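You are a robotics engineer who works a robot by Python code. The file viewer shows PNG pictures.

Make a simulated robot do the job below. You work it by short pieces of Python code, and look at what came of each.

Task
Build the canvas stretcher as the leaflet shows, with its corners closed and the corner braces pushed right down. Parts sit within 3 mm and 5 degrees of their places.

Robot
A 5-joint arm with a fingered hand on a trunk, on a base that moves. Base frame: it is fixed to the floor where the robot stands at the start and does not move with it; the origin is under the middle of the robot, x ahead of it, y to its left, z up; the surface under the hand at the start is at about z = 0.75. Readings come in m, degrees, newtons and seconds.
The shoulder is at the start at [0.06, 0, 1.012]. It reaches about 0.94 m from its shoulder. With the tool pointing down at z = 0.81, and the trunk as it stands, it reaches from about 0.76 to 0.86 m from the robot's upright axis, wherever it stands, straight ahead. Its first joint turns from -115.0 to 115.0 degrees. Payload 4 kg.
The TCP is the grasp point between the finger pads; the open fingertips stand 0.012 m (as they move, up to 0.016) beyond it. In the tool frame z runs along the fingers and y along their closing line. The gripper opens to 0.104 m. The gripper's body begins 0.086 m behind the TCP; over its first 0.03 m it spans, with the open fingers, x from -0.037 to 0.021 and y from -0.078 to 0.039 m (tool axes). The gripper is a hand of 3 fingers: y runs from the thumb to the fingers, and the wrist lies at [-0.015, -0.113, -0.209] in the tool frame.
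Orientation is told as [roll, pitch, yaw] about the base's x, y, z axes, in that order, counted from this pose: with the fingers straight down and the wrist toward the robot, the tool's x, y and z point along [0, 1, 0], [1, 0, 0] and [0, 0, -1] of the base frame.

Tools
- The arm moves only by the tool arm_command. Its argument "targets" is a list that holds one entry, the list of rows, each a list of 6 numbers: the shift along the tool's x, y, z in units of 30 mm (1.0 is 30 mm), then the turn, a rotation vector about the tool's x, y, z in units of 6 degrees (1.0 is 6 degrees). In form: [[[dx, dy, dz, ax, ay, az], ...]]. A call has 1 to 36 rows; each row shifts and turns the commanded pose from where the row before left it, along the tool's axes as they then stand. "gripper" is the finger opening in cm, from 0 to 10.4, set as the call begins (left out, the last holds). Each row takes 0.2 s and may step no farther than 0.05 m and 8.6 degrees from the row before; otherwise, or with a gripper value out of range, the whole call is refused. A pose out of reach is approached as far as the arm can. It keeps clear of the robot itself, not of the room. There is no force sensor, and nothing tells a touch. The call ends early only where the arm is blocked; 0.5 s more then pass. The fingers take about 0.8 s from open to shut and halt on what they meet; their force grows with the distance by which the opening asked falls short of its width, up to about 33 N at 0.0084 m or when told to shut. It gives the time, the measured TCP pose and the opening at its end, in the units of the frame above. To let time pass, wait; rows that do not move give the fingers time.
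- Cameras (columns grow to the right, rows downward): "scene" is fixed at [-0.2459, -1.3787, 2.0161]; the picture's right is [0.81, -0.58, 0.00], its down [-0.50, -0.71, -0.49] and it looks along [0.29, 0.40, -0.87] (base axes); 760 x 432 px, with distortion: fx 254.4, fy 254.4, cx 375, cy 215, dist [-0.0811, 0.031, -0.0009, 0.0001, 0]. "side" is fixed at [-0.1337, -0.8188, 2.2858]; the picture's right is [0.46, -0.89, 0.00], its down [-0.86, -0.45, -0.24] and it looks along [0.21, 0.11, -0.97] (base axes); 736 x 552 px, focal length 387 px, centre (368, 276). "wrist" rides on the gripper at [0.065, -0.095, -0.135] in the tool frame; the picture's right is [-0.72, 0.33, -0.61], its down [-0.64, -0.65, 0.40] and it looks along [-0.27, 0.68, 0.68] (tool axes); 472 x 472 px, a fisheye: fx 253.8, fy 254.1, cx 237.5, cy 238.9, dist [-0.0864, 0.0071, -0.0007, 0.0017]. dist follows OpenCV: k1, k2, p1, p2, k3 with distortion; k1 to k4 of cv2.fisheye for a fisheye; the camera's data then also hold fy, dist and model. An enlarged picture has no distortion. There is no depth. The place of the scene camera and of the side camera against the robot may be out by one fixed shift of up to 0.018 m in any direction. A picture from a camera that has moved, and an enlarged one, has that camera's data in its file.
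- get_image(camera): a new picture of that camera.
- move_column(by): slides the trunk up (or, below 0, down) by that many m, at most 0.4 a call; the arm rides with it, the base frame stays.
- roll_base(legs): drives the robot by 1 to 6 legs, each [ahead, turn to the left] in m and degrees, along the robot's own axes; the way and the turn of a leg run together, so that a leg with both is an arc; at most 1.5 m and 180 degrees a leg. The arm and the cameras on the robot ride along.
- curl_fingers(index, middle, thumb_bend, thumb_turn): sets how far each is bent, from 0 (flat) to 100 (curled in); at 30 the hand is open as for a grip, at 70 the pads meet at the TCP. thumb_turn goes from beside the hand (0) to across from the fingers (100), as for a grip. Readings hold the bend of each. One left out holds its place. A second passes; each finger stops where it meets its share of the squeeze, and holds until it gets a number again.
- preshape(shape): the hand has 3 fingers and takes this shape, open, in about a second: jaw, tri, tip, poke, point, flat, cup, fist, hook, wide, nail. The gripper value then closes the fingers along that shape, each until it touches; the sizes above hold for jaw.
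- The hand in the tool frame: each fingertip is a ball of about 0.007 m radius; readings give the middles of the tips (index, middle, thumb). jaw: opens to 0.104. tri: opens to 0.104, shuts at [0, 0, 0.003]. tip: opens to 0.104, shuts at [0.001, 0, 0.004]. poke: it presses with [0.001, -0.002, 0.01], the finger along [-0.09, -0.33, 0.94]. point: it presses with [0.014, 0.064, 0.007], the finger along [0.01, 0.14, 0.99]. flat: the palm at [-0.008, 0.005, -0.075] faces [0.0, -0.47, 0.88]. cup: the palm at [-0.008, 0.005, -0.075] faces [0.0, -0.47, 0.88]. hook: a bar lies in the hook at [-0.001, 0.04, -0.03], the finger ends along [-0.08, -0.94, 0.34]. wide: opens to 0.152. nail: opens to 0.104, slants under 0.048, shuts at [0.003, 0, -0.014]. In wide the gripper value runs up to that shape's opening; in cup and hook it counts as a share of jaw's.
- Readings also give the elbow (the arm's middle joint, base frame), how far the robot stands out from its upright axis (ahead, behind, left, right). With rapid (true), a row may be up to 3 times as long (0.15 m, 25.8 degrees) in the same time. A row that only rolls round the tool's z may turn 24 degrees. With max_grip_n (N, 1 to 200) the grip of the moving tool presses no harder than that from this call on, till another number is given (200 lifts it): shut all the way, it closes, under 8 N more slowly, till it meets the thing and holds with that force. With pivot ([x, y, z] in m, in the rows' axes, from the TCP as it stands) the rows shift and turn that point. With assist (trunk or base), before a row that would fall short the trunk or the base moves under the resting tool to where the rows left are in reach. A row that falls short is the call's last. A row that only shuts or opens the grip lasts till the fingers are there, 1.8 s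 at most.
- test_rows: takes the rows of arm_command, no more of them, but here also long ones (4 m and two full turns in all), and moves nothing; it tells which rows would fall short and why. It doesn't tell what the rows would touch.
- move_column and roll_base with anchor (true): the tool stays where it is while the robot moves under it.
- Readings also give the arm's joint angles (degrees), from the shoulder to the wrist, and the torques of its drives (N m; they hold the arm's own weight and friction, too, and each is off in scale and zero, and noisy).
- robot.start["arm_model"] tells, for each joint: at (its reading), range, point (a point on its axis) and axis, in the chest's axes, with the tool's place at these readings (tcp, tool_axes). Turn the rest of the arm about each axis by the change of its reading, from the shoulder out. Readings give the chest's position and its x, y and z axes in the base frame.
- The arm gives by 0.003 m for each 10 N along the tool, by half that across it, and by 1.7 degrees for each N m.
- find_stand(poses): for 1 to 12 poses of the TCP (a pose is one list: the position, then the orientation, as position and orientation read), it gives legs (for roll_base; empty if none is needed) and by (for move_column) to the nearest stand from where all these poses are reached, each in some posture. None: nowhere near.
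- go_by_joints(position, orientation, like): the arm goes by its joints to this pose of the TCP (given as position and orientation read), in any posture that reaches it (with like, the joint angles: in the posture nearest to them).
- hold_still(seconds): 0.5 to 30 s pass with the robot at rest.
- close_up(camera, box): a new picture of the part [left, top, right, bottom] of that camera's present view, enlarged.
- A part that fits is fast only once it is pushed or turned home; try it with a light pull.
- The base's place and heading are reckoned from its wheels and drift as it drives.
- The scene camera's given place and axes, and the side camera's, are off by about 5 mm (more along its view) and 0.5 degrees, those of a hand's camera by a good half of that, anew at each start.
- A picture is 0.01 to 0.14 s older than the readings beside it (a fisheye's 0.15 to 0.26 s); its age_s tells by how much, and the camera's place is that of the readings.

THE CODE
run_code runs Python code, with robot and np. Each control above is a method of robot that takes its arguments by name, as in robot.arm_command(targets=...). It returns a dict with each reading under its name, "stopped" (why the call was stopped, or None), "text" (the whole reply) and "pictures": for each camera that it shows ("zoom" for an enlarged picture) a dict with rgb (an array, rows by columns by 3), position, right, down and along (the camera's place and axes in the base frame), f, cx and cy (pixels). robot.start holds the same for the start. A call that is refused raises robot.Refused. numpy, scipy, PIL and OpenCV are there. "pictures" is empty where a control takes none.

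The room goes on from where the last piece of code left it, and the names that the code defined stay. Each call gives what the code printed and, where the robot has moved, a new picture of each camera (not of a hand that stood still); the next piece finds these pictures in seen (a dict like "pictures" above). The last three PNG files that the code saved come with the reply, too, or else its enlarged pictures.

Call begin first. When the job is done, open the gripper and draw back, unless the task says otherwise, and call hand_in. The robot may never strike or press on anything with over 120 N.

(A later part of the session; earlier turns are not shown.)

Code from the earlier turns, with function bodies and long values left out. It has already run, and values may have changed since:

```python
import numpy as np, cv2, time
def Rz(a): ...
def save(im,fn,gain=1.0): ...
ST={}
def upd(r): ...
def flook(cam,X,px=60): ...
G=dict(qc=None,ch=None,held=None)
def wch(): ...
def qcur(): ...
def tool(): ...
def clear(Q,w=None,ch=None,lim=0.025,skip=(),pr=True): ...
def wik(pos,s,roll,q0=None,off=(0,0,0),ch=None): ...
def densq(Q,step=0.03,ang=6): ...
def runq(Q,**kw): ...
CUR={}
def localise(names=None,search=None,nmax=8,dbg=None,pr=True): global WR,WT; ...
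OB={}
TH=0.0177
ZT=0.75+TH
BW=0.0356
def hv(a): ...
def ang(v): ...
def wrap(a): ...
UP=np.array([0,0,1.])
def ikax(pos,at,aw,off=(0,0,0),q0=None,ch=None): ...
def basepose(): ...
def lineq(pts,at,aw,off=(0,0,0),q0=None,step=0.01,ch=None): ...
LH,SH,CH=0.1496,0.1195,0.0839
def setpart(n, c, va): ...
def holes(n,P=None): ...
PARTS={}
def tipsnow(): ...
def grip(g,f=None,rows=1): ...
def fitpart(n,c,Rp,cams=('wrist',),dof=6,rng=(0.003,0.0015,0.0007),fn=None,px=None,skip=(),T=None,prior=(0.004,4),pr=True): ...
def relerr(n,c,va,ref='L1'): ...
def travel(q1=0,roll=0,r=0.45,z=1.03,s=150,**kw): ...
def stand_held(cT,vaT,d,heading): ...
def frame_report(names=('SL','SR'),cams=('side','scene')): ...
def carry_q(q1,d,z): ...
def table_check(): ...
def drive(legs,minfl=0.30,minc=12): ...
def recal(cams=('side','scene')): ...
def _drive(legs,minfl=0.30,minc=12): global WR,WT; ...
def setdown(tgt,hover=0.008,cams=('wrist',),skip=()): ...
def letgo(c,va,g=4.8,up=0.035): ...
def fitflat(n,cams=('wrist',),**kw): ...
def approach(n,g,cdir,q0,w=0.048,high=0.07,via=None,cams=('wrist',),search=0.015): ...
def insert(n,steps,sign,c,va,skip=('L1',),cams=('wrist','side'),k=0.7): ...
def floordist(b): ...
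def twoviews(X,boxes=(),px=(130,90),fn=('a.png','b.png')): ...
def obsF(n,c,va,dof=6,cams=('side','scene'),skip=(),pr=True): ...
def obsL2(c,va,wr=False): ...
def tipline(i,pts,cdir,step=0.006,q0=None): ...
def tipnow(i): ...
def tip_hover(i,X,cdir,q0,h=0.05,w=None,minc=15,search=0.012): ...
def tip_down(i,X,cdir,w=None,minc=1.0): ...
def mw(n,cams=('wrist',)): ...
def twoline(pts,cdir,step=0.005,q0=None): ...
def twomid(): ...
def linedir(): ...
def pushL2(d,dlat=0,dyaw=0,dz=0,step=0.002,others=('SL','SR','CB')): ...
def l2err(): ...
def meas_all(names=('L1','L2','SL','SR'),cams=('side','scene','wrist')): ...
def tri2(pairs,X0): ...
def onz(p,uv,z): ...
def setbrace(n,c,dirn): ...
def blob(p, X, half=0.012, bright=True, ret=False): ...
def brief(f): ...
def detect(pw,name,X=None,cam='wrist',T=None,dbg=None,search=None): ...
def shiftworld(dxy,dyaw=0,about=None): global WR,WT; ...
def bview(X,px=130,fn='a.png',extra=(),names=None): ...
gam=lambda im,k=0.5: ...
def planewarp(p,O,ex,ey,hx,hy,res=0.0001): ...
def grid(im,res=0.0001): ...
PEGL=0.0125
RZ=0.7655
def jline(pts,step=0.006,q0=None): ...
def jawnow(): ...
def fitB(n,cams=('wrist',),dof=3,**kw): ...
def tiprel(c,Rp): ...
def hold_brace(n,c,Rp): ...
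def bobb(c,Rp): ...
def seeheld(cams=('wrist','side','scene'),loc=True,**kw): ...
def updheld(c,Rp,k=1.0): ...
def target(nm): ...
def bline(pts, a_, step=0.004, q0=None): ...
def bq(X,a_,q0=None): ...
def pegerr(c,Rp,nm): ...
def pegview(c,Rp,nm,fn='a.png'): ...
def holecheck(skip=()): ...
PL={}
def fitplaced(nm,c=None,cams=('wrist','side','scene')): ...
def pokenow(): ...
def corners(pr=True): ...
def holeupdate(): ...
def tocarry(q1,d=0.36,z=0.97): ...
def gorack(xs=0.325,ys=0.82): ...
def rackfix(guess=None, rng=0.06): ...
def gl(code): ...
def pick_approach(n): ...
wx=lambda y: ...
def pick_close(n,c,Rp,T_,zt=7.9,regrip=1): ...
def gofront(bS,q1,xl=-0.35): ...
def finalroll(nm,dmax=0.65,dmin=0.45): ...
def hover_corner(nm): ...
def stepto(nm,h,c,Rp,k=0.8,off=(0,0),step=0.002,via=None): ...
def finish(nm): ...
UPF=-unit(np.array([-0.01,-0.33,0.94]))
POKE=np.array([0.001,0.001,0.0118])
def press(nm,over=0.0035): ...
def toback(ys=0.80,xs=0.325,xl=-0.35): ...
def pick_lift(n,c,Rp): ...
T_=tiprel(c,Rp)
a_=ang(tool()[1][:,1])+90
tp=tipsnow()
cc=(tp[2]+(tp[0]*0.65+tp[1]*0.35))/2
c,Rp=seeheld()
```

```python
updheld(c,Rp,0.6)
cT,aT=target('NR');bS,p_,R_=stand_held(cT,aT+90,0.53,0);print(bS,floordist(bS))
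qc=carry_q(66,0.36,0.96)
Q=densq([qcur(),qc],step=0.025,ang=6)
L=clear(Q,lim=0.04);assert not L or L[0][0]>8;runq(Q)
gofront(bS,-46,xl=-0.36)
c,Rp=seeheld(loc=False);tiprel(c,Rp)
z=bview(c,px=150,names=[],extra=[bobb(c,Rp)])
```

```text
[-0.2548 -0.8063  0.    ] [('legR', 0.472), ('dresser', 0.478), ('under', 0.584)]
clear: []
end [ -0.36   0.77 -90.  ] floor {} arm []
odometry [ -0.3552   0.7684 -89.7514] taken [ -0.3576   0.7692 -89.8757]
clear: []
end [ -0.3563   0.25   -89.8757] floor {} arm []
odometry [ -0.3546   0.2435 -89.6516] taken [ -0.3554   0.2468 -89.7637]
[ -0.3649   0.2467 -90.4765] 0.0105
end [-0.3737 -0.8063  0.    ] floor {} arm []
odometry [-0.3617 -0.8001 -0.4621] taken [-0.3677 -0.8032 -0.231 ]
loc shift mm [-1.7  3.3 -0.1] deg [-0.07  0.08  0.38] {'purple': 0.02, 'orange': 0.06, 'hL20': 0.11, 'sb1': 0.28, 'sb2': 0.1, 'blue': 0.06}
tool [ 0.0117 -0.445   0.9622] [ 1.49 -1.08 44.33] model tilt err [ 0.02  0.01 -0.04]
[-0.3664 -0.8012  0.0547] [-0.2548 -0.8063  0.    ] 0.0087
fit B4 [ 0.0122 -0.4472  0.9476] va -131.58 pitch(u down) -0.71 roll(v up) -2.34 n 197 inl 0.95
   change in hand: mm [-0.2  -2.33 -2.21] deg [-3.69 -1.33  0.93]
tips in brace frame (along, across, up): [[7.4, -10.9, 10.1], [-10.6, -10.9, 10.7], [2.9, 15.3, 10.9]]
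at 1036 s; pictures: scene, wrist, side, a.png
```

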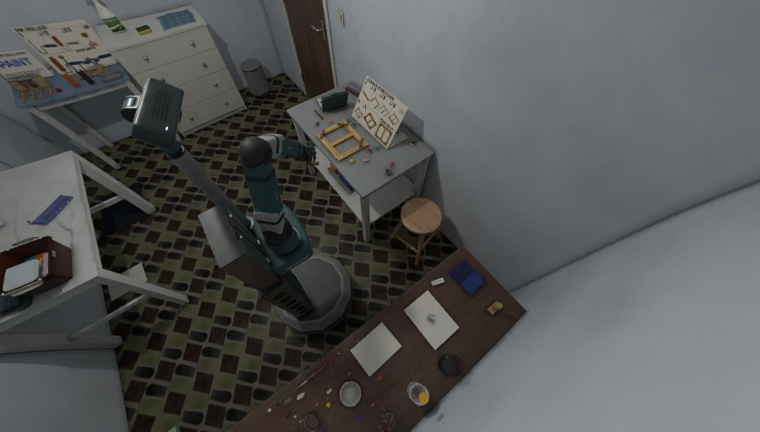

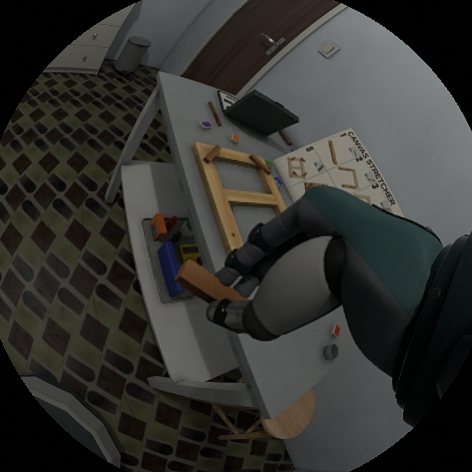

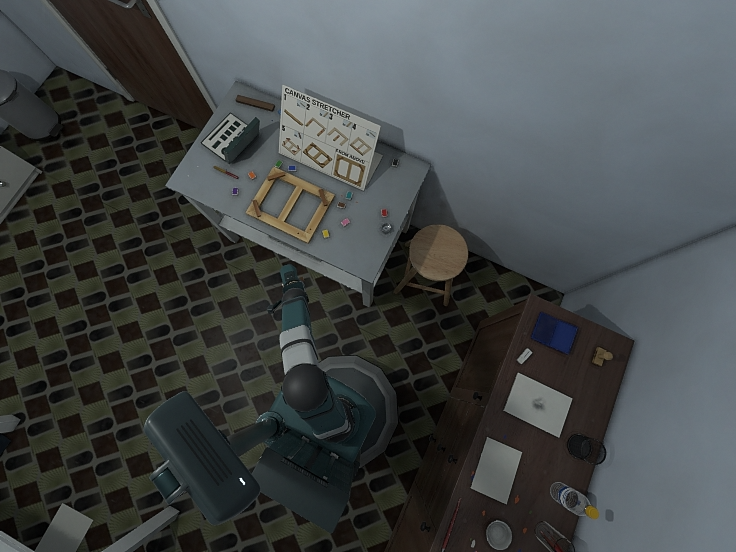

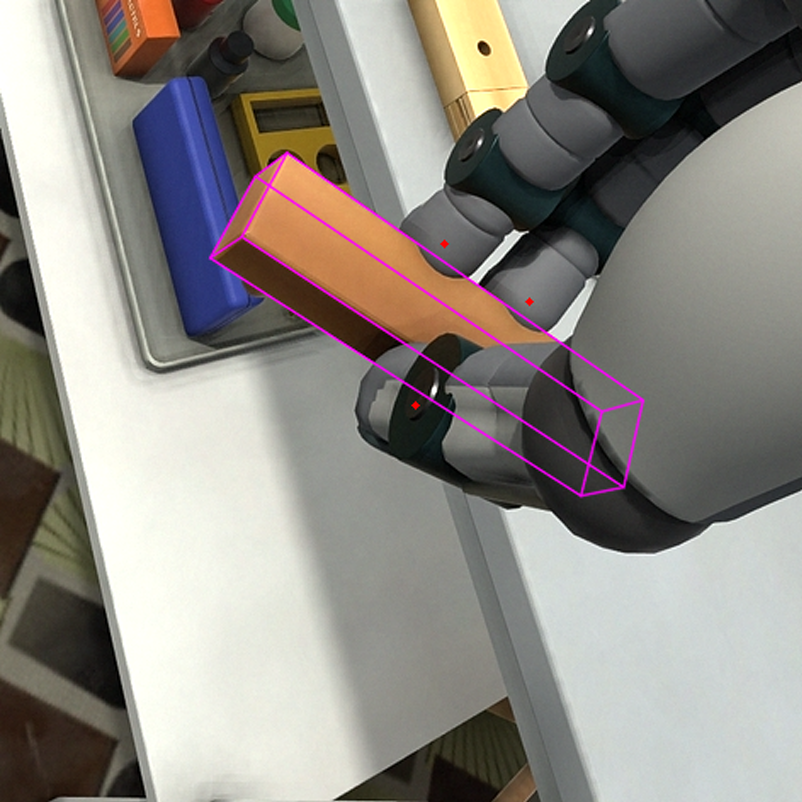

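```python
updheld(c,Rp,0.5);best=finalroll('NR');assert best and abs(best[1])<2
drive([[float(best[0]),0]]);localise(search=0.015,nmax=6,pr=False);print(basepose())
CAMS=('wrist','side','scene')
c,Rp,e=hover_corner('NR')
pegview(c,Rp,'NR')
twoviews(c,[bobb(c,Rp)],px=(45,35),fn=('b.png','c.png'))
```

```text
roll (np.float64(0.09), np.float64(0.16306191800572595), 0.483, array([-44.5857,  55.1025,  86.9762,   0.2997,   2.0376]))
end [-0.2764 -0.8012  0.0547] floor {} arm []
odometry [-0.2775 -0.8011  0.1189] taken [-0.277  -0.8011  0.0868]
[-0.2769 -0.8014  0.0529]
  q [-44.5778  50.2952  88.2803   3.7978   2.0255] True pitch 0.18
  q [-44.5785  55.2045  86.8333   0.3356   2.0263] True pitch 0.18
clear: [(8.3, 'L2', 'held', 16), (8.5, 'SR', 'held', 16), (21.8, 'L2', 'thumb', 16), (21.8, 'SR', 'thumb', 16), (22.9, 'SR', 'middle', 16), (23.2, 'L2', 'index', 16), (26.0, 'table', 'held', 16), (26.6, 'SR', 'index', 16), (27.4, 'L2', 'middle', 16)]
fit B4 [ 0.2434 -0.3254  0.7878] va -133.35 pitch(u down) -0.10 roll(v up) -0.20 n 199 inl 0.91
   change in hand: mm [ 0.3  -0.42  0.05] deg [-0.22 -0.28 -0.08]
tips in brace frame (along, across, up): [[7.0, -11.3, 9.3], [-11.0, -11.4, 9.8], [3.3, 14.7, 10.6]]
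  peg tips vs holes (along, across, up) mm: [[0.98, -0.56, 7.61], [0.9, -0.6, 7.51]]  pitch -0.1 roll -0.2
0.0085
at 1042 s; pictures: scene, wrist, side, a.png, b.png, c.png
```

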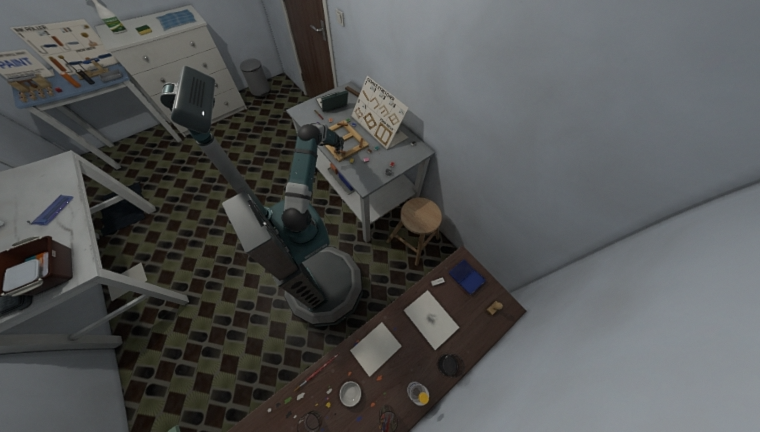

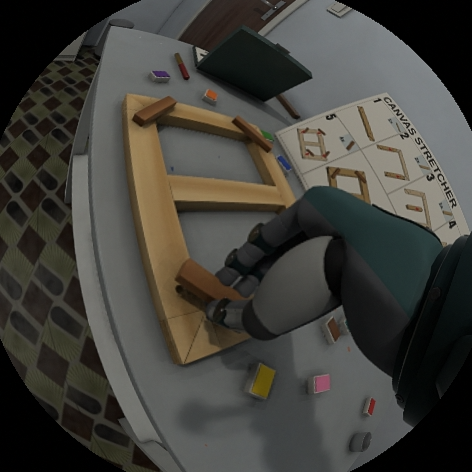

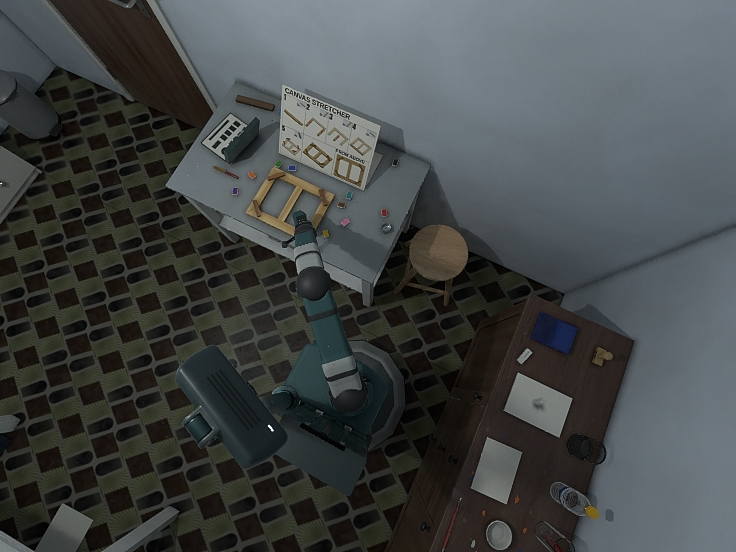

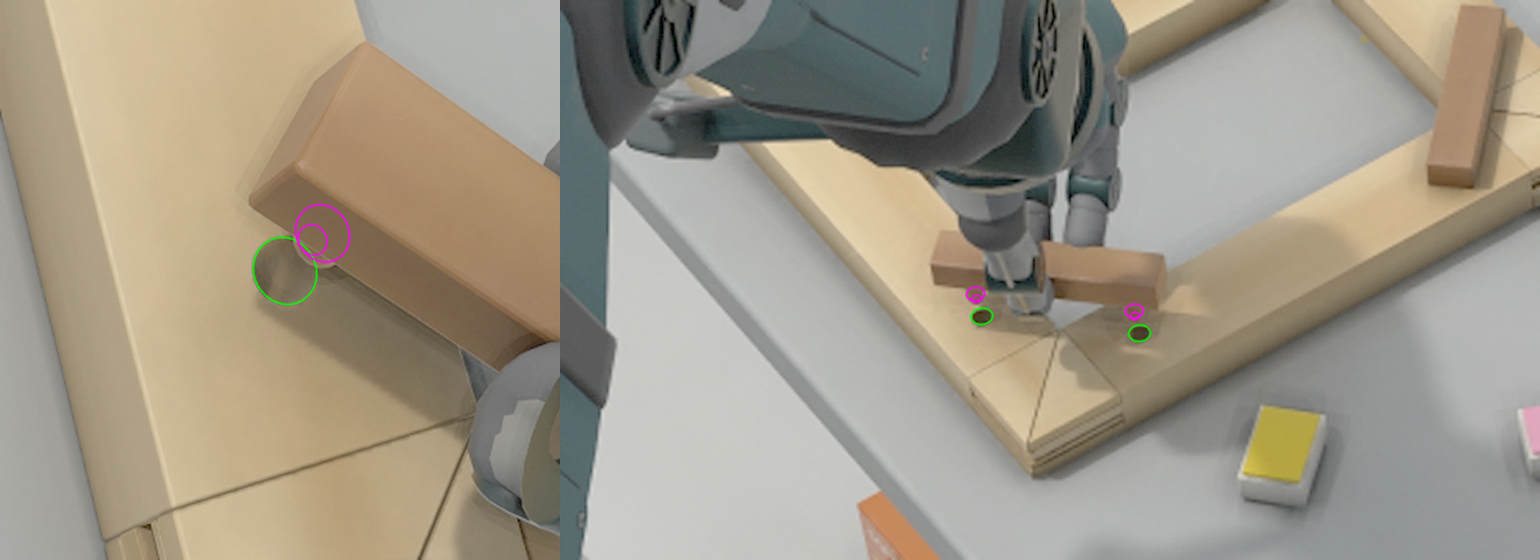

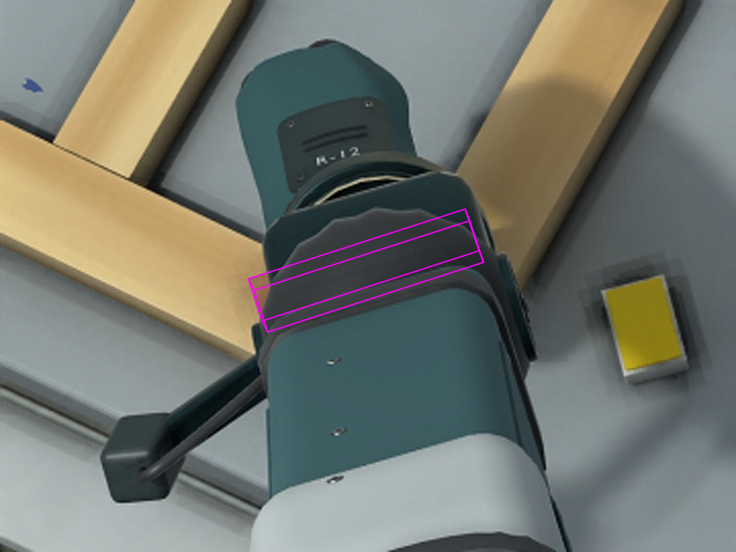

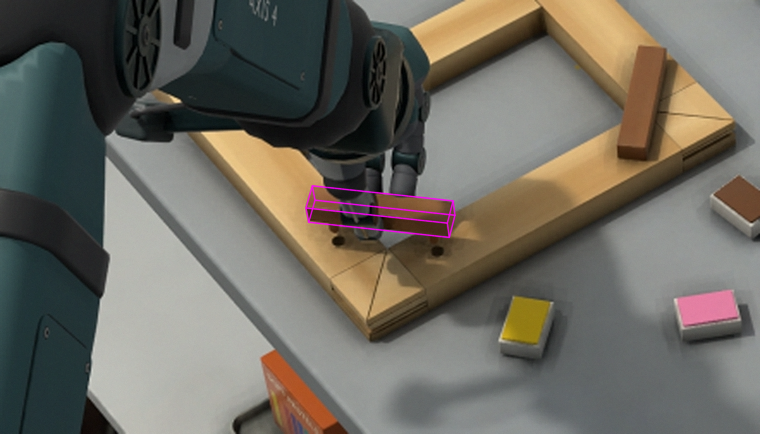

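```python
CAMS=('wrist','scene')
c,Rp,e=stepto('NR',PEGL+0.003,c,Rp,k=0.6)
assert np.abs(e[:,:2]).max()<0.0016
c,Rp,e=stepto('NR',PEGL-0.004,c,Rp,k=0.5,via=PEGL+0.0012,step=0.0012)
assert e[:,2].max()<-0.001
c,Rp,e=stepto('NR',0.003,c,Rp,k=0.5,step=0.0012)
pegview(c,Rp,'NR')
```

```text
fit B4 [ 0.2441 -0.3266  0.7821] va -132.19 pitch(u down) -0.41 roll(v up) -0.08 n 197 inl 0.93
   change in hand: mm [-0.08 -0.33 -0.25] deg [ 0.05 -0.48  1.15]
  peg tips vs holes (along, across, up) mm: [[-0.25, 0.4, 2.06], [-0.32, -0.73, 1.68]]  pitch -0.4 roll -0.1
  width 0.0082 height 14.37
fit B4 [ 0.2436 -0.3265  0.7773] va -133.06 pitch(u down) 0.26 roll(v up) 0.16 n 199 inl 0.94
   change in hand: mm [-0.26  0.02  0.15] deg [0.19 0.87 0.24]
  peg tips vs holes (along, across, up) mm: [[0.06, 0.28, -3.01], [-0.02, -0.03, -2.77]]  pitch 0.3 roll 0.2
  width 0.0082 height 9.61
fit B4 [ 0.2446 -0.3262  0.7687] va -133.12 pitch(u down) -1.21 roll(v up) 0.44 n 190 inl 0.94
   change in hand: mm [ 0.03 -0.26 -0.6 ] deg [ 0.3  -0.84  0.44]
  peg tips vs holes (along, across, up) mm: [[-0.21, -0.55, -10.88], [-0.27, -0.81, -12.02]]  pitch -1.2 roll 0.4
  width 0.0081 height 1.05
at 1047 s; pictures: scene, wrist, side, a.png
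```

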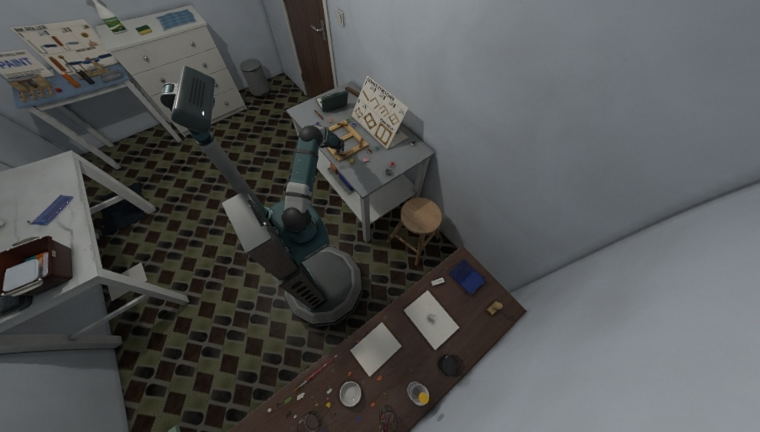

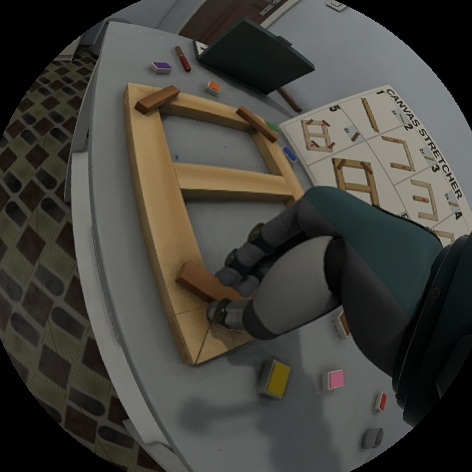

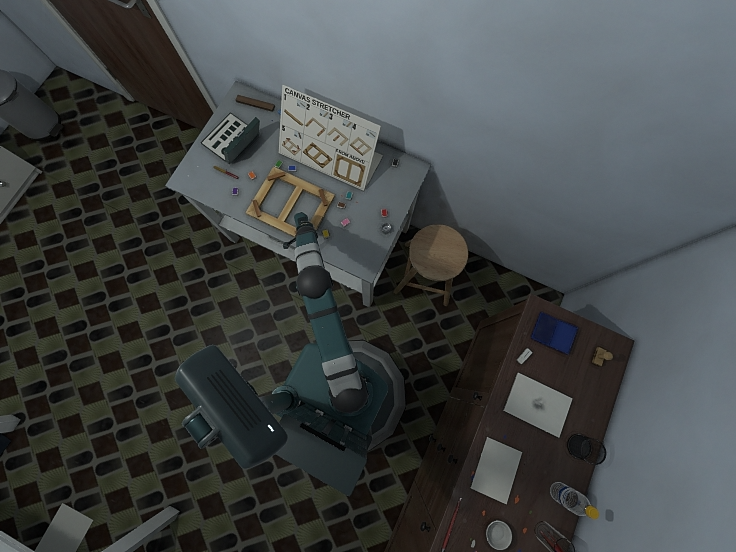

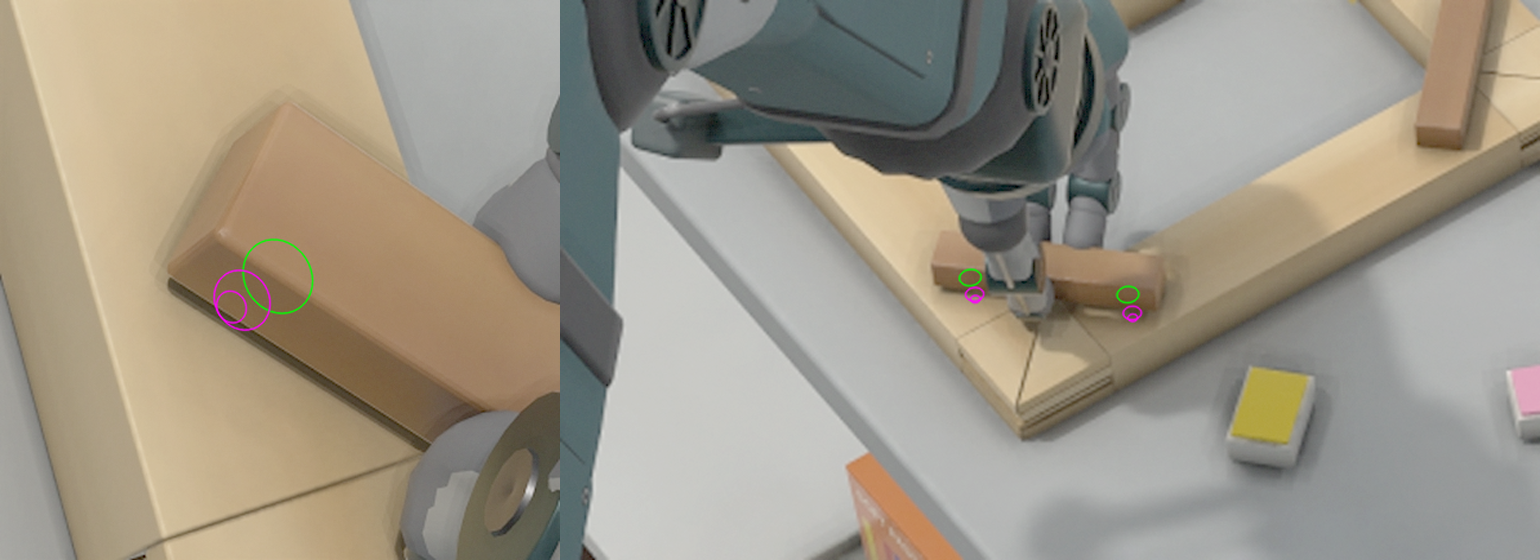

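```python
grip(2.8);G['held']=None
p_,R_=tool();runq(lineq([p_+UP*0.045],R_.T@UP,UP,off=np.zeros(3),step=0.007))
upd(robot.preshape(shape='poke'));localise(pr=False,nmax=6)
c,Rp=fitplaced('NR',cams=('wrist','scene'));OB['bNR']=bobb(c,Rp)
assert abs(c[2]-ZT)<0.002
c,Rp=press('NR',over=0.007)
z=bview(c,px=130,names=[],extra=[bobb(c,Rp)])
```

```text
grip 0.0279 [[0.0065, 0.0217, 0.0044], [-0.0109, 0.0208, 0.0041], [0.0003, -0.0233, 0.0029]] [59.0, 59.0, 59.0, 100.0]
NR brace: height 0.16 (ends -0.14 / 0.47) along -0.16 across 0.09 yaw 0.18 roll 0.5
 off [ 0.3 -0.5 -3.4] tip [0.0029, 0.0008, 0.0028] -> [0.0023, 0.0014, 0.0033] torque change [ 0.6  6.2 -0.4  2.6  0.   1.4 -0.2]
 off [-0.3  0.4 -4.6] tip [0.0015, -0.0004, 0.0026] -> [0.0024, 0.0001, 0.0042] torque change [ 0.9  5.9  0.6  2.6 -0.1  1.5 -0.1]
NR brace: height -0.69 (ends -1.02 / -0.37) along 0.37 across -0.51 yaw -0.21 roll -0.9
holes moved (right,away): {}
at 1067 s; pictures: scene, wrist, side, a.png
```

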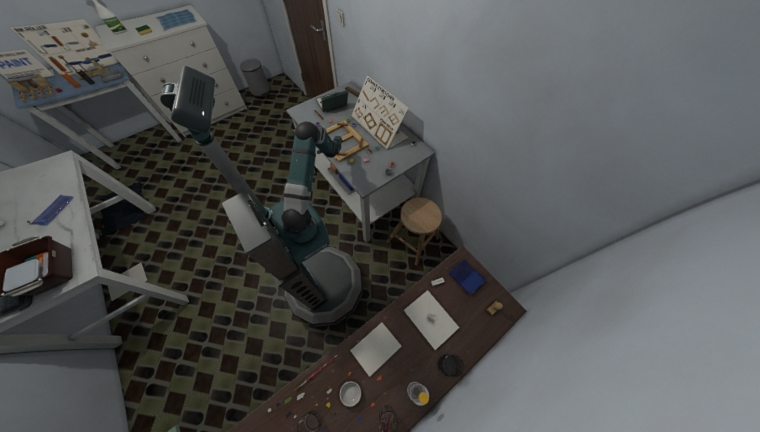

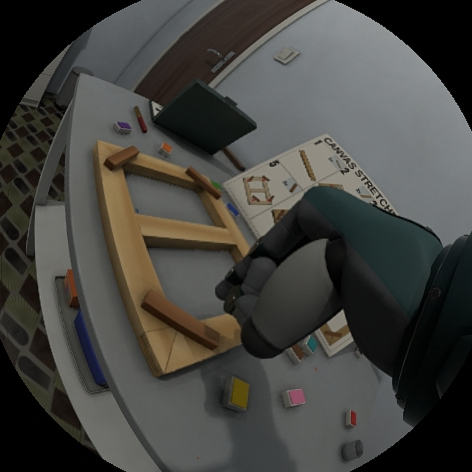

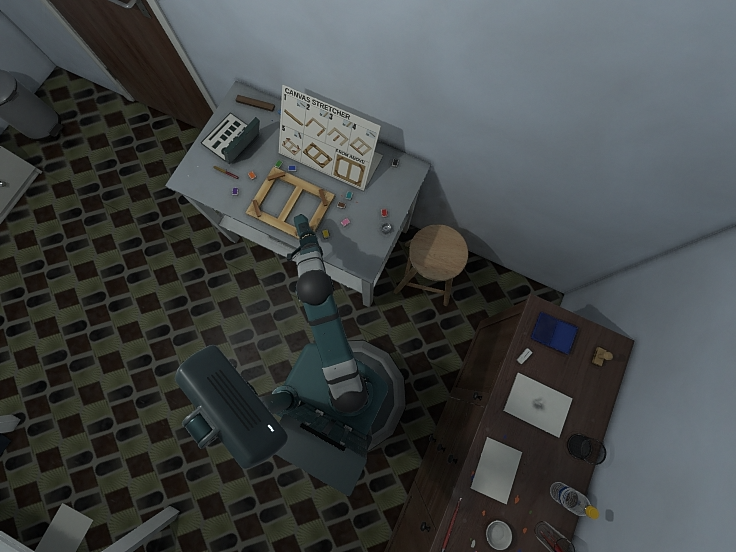

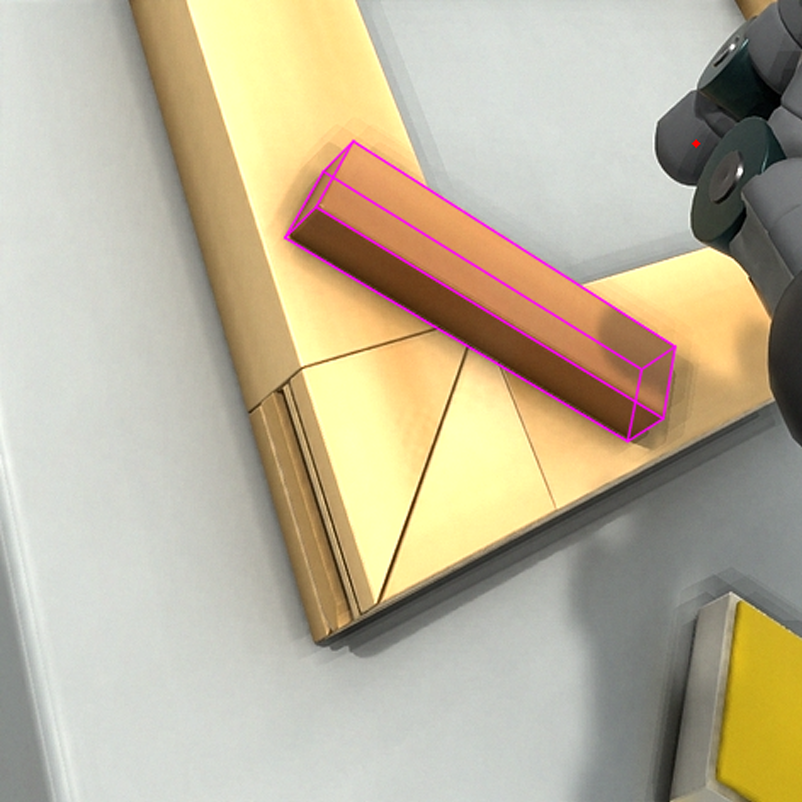

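```python
runq(lineq([pokenow()+UP*0.05],UPF,UP,off=POKE,step=0.014))
c_,C_=wch();q1=0;pos=c_+C_@np.array([0.06+0.45*np.cos(np.radians(q1)),-0.45*np.sin(np.radians(q1)),0]);pos[2]=1.0
qT,ok=wik(pos,146,0);assert ok
Q=densq([qcur(),qT],step=0.028,ang=7);L=clear(Q,lim=0.04);assert not L or L[0][0]>20;runq(Q)
localise(pr=False,nmax=6)
def final_report():
    for n in ('L1','SL','SR','CB','L2'):
        c,va=PARTS[n];c,Rp,T=fitpart(n,c,Rz(va-90),('side','scene'),dof=3,pr=True,skip=('L1','L2') if n=='CB' else ());setpart(n,c,ang(Rp[:,1]))
    for n in ('SL','SR','CB','L2'): relerr(n,*PARTS[n])
    c1,va1=PARTS['L1'];u,v=hv(va1-90),hv(va1);ctr=c1-v*0.102
    for nm,(su,sv) in dict(FL=(-1,1),FR=(1,1),NL=(-1,-1),NR=(1,-1)).items():
        c,Rp,T=fitpart('B1',PL[nm][0],PL[nm][1],('side','scene'),dof=6,pr=False);PL[nm]=(c,Rp)
        d=c-(ctr+u*su*0.11305+v*sv*0.083);print('  brace',nm,'off (right,away) %.2f %.2f height %.2f yaw %.2f tilt %.1f'%(1000*d@u,1000*d@v,1000*(c[2]-ZT),wrap(2*(ang(Rp[:,0])-va1-45*su*sv))/2,np.degrees(np.arccos(Rp[2,2]))))
    return ctr,u,v
ctr,u,v=final_report()
def cornershots(ctr,u,v,fn='c.png'):
    ims=[]
    for su,sv in ((-1,1),(1,1),(-1,-1),(1,-1)):
        X=ctr+u*su*0.125+v*sv*0.095+UP*TH;ims.append(gam(planewarp(flook('side',X,40),X,u,v,0.042,0.036,0.00016),0.7))
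    save(np.vstack([np.hstack(ims[:2]),np.hstack(ims[2:])]),fn)
twoviews(ctr+UP*0.01,[],px=(100,75));cornershots(ctr,u,v)
```

```text
clear: []
fit L1 [ 0.427  -0.2094  0.75  ] va 1.02 pitch(u down) 0.00 roll(v up) 0.00 n 486 inl 0.99
fit SL [ 0.3209 -0.0788  0.75  ] va 91.43 pitch(u down) 0.00 roll(v up) 0.00 n 383 inl 1.00
fit SR [ 0.3281 -0.3431  0.75  ] va -88.67 pitch(u down) 0.00 roll(v up) 0.00 n 287 inl 0.99
fit CB [ 0.3247 -0.2111  0.75  ] va -88.58 pitch(u down) 0.00 roll(v up) 0.00 n 350 inl 1.00
fit L2 [ 0.2226 -0.2152  0.75  ] va -178.91 pitch(u down) 0.00 roll(v up) 0.00 n 322 inl 1.00
  SL gap 1.78  lat(+right) centre -0.43 tip -1.29 tail 0.44  yaw 0.41
  SR gap -0.72  lat(+right) centre -0.09 tip -0.75 tail 0.57  yaw 0.32
  CB gap 0.33  lat(+right) centre -0.04 tip -0.64 tail 0.55  yaw 0.41
  L2 gap 0.46  lat(+right) centre 2.17 tip 2.17 tail 2.17  yaw 0.07
  brace FL off (right,away) -1.12 -0.50 height 0.25 yaw 0.24 tilt 1.6
  brace FR off (right,away) 0.03 0.34 height -0.01 yaw 0.62 tilt 0.4
  brace NL off (right,away) -0.40 -0.65 height -0.82 yaw 0.75 tilt 1.0
  brace NR off (right,away) 1.22 -0.86 height 2.35 yaw 1.16 tilt 1.0
at 1073 s; pictures: scene, wrist, side, a.png, b.png, c.png
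```

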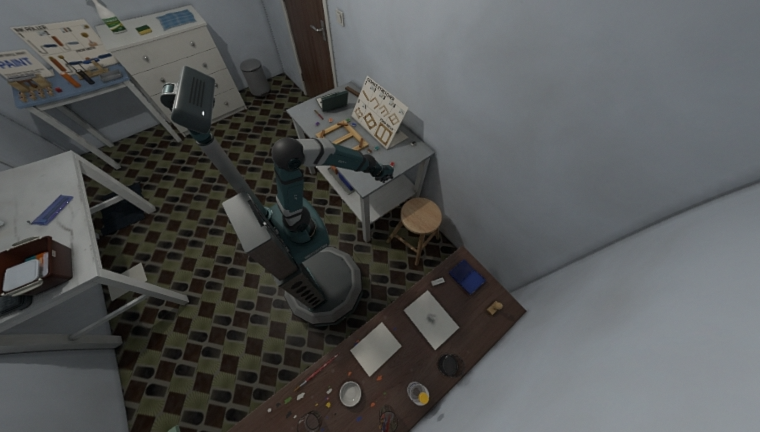

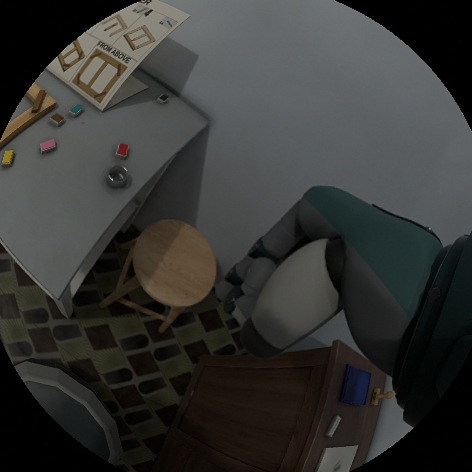

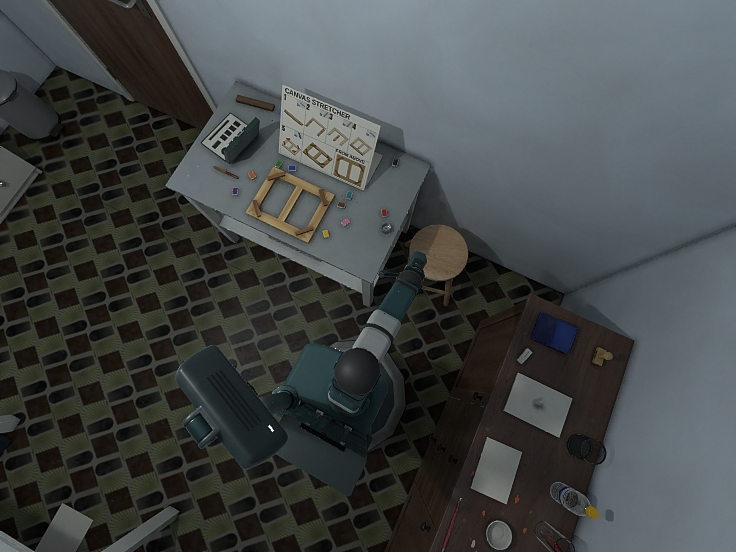

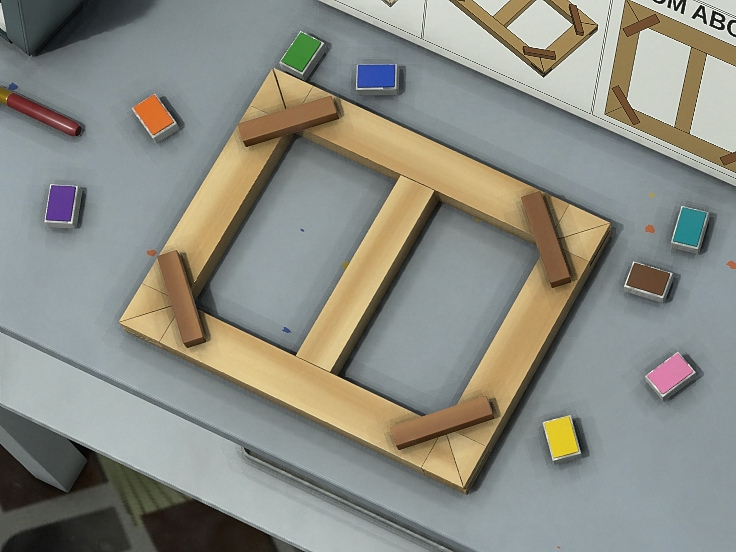

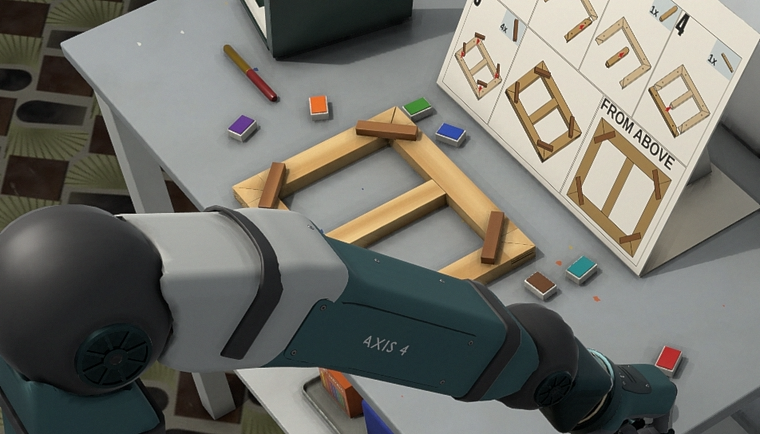

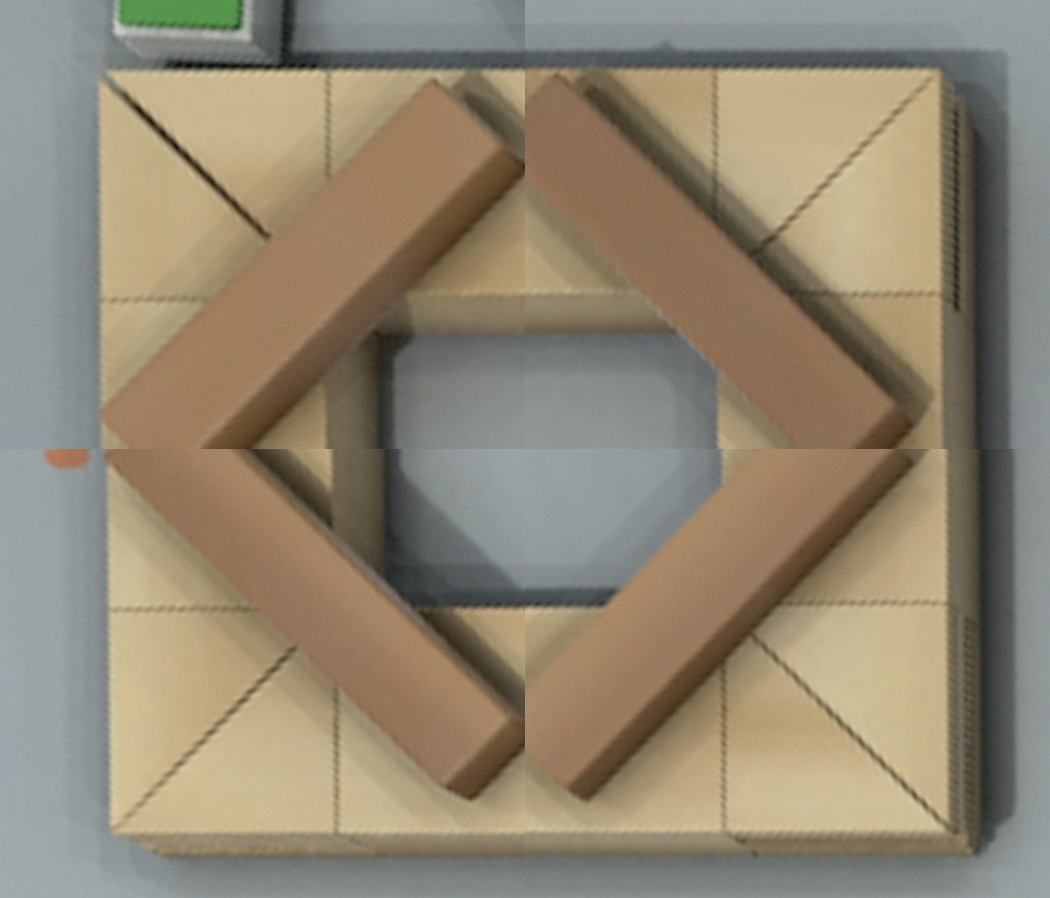

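```python
def darkline(p,O,ex,ey,h=0.003,band=0.003):
    res=0.00005;im=planewarp(p,O,ex,ey,h,band,res).astype(np.float32).sum(2).mean(0)
    bg=cv2.morphologyEx(im[None],cv2.MORPH_CLOSE,np.ones((1,61),np.uint8))[0];D=(bg-im)/bg
    k=D.argmax();m=D>0.4*D[k];lab=np.cumsum(~m);m&=lab==lab[k];xs=(np.arange(len(im))-len(im)//2)*res
    return (xs[m]*D[m]).sum()/D[m].sum(),D[k],D.sum()*res
def frame_final(cams=('side',),fitc=('side','scene')):
    for n in ('L1','SL','SR','L2'):
        c,va=PARTS[n];c2,Rp,T=fitpart(n,c,Rz(va-90),fitc,dof=3,pr=False);va=ang(Rp[:,1]);u_,v_=hv(va-90),hv(va);c=c+v_*((c2-c)@v_)
        Ls=(LH if n[0]=='L' else SH)-BW;ds=[]
        for s in (-1,1):
            O=c+u_*s*Ls+v_*0.012+UP*TH
            for cam in cams: ds.append(darkline(flook(cam,O,40),O,u_,v_)[0])
        setpart(n,c+u_*np.mean(ds),va);print(' ',n,'shoulders',np.round(1000*np.array(ds),2),PARTS[n][0][:2],round(va,2))
    c,va=PARTS['CB'];c,Rp,T=fitpart('CB',c,Rz(va-90),fitc,dof=3,pr=False,skip=('L1','L2'));setpart('CB',c,ang(Rp[:,1]))
    for n in ('SL','SR','CB','L2'): relerr(n,*PARTS[n])
    c1,va1=PARTS['L1'];u,v=hv(va1-90),hv(va1)
    for nm,Ln,Sn in (('FL','L1','SL'),('FR','L1','SR'),('NL','L2','SL'),('NR','L2','SR')):
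        HL=np.array(holes(Ln));HS=np.array(holes(Sn));D=np.linalg.norm(HL[:,None]-HS[None],axis=2);i,j=np.unravel_index(D.argmin(),D.shape);d=HS[j]-HL[i]
        print('  %s short bar out %.2f, long bar out %.2f'%(nm,1000*abs(d@u)-37.9,1000*abs(d@v)-38.0))
    return c1-v*0.102,u,v
print(LH,SH)
ctr,u,v=frame_final(fitc=('side',))
save(np.zeros((8,8,3),np.uint8),'a.png')
```

```text
0.1496 0.1195
  L1 shoulders [-0.46 -0.64] [ 0.427  -0.2088] 1.04
  SL shoulders [1.   0.98] [ 0.3219 -0.0788] 91.42
  SR shoulders [0.88 0.56] [ 0.3273 -0.3431] -88.64
  L2 shoulders [1.4  1.34] [ 0.2225 -0.2138] -178.95
  SL gap 0.75  lat(+right) centre 0.10 tip -0.69 tail 0.89  yaw 0.38
  SR gap 0.07  lat(+right) centre 0.41 tip -0.25 tail 1.07  yaw 0.32
  CB gap 0.17  lat(+right) centre 0.26 tip -0.32 tail 0.84  yaw 0.40
  L2 gap 0.52  lat(+right) centre 1.26 tip 1.26 tail 1.26  yaw 0.01
  FL short bar out 0.33, long bar out 0.75
  FR short bar out 0.06, long bar out 0.07
  NL short bar out 0.74, long bar out -0.21
  NR short bar out -0.50, long bar out 0.44
at 1073 s; pictures: a.png
```

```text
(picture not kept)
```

```python
for nm in PL: OB['b'+nm]=bobb(np.r_[PL[nm][0][:2],ZT],Rz(ang(PL[nm][1][:,0])))
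TIPC=np.array(ST['fingertips'][0]);print(TIPC)
cR,vR=PARTS['SR'];nR=hv(vR)
X=cR-v*0.090+nR*(BW/2+0.008+0.004)+UP*0.011
q,ok=ikax(X+UP*0.05,UPF,UP,off=TIPC,q0=np.array([-42,55,85,-15,0.]));print(q,ok);assert ok
Q=densq([qcur(),q],step=0.025,ang=6);L=clear(Q,lim=0.04);assert not L or L[0][0]>15
runq(Q);localise(nmax=6,search=0.01)
Q=lineq([X+UP*0.025,X],UPF,UP,off=TIPC,step=0.005);L=clear(Q,lim=0.02)
z=bview(X,px=200,names=['yellow'])
```

```text
[0.0024 0.0001 0.0042]
[-41.6306  49.8378 108.7068 -34.8931   0.6963] True
clear: [(35.9, 'bNR', 'index', 22), (37.4, 'bNR', 'middle', 22), (37.6, 'L2', 'thumb', 22), (37.6, 'SR', 'thumb', 22), (39.5, 'L2', 'index', 22), (39.5, 'SR', 'index', 22)]
loc shift mm [-0.1  0.4  0.4] deg [-0.05  0.2  -0.04] {'yellow': 0.08, 'pink': 0.11, 'sb2': 0.06}
tool [ 0.2402 -0.3755  0.8144] [  0.75 -19.39  40.87] model tilt err [ 0.13  0.05 -0.28]
clear: [(-2.9, 'L2', 'index', 11), (-2.7, 'SR', 'index', 11), (1.4, 'table', 'thumb', 11), (7.0, 'table', 'index', 11), (7.3, 'table', 'middle', 11), (9.0, 'SR', 'middle', 11), (10.3, 'L2', 'thumb', 10), (10.5, 'SR', 'thumb', 10), (11.7, 'L2', 'middle', 11), (11.7, 'bNR', 'middle', 11), (14.3, 'bNR', 'index', 11), (18.7, 'yellow', 'middle', 11)]
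at 1078 s; pictures: scene, wrist, side, a.png
```

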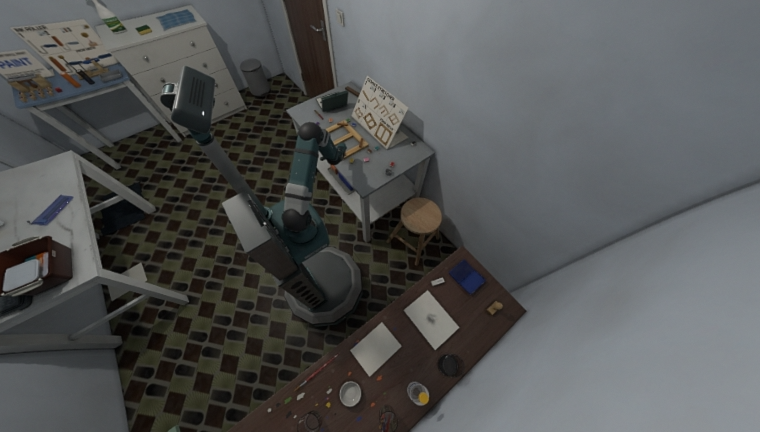

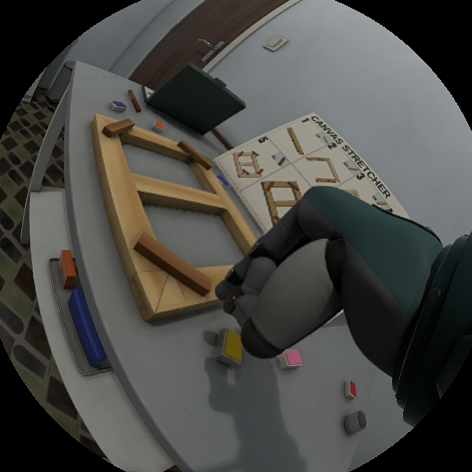

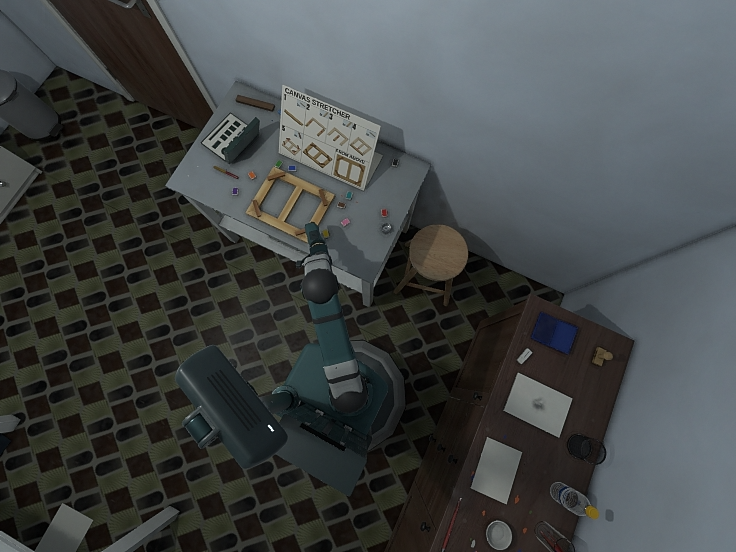

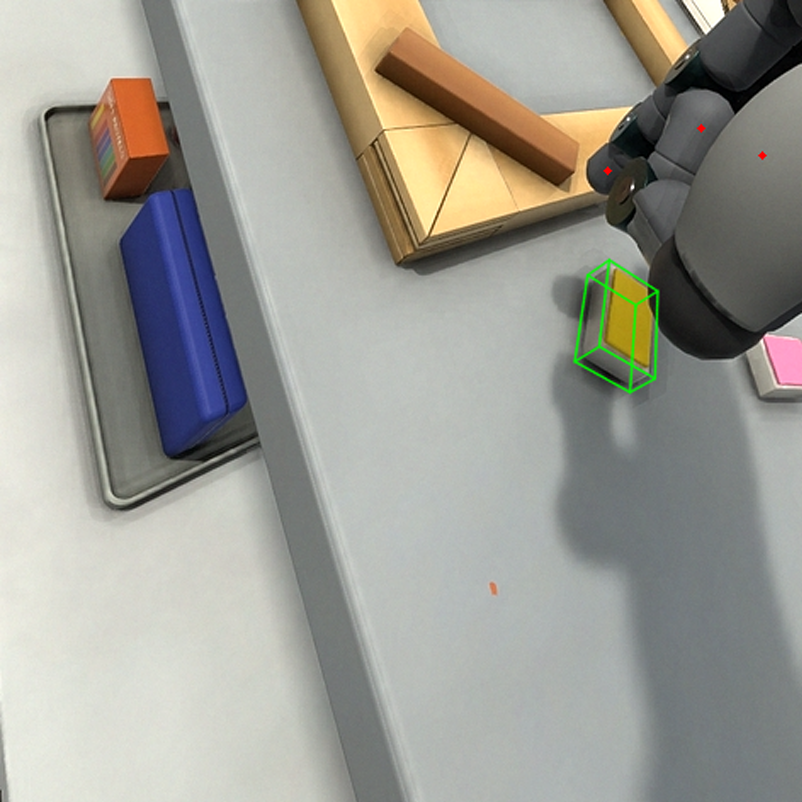

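```python
X=cR-v*0.082+nR*(BW/2+0.008+0.008)+UP*0.0115
def shoulders():
    out={}
    for n,s in (('L1',-1),('L1',1),('L2',1),('SL',1),('SL',-1),('SR',-1)):
        c,va=PARTS[n];u_,v_=hv(va-90),hv(va);O=c+u_*s*((LH if n[0]=='L' else SH)-BW)+v_*0.012+UP*TH
        d,con,_=darkline(flook('side',O,40),O,u_,v_);w=u_*d
        out[n+('+' if s>0 else '-')]=round(1000*float(w@(u if n[0]=='L' else v)),2) if con>0.08 else None
    return out
s0=shoulders();print(s0)
runq(lineq([X+UP*0.025,X],UPF,UP,off=TIPC,step=0.005));localise(nmax=6,pr=False)
print('gap',1000*((tipnow(0)-cR)@nR-BW/2-0.007),'z',1000*(tipnow(0)[2]-0.75),shoulders())
z=bview(X,px=160,names=['yellow'])
twoviews(X,[],px=(45,35),fn=('b.png','c.png'))
```

```text
{'L1-': 0.09, 'L1+': -0.09, 'L2+': 0.05, 'SL+': 0.03, 'SL-': -0.02, 'SR-': -0.19}
LOCALISE: too few ['sb2']
gap 8.045048851018917 z 12.470459629899233 {'L1-': 0.09, 'L1+': -0.1, 'L2+': 0.05, 'SL+': 0.02, 'SL-': -0.02, 'SR-': -0.21}
at 1082 s; pictures: scene, wrist, side, a.png, b.png, c.png
```

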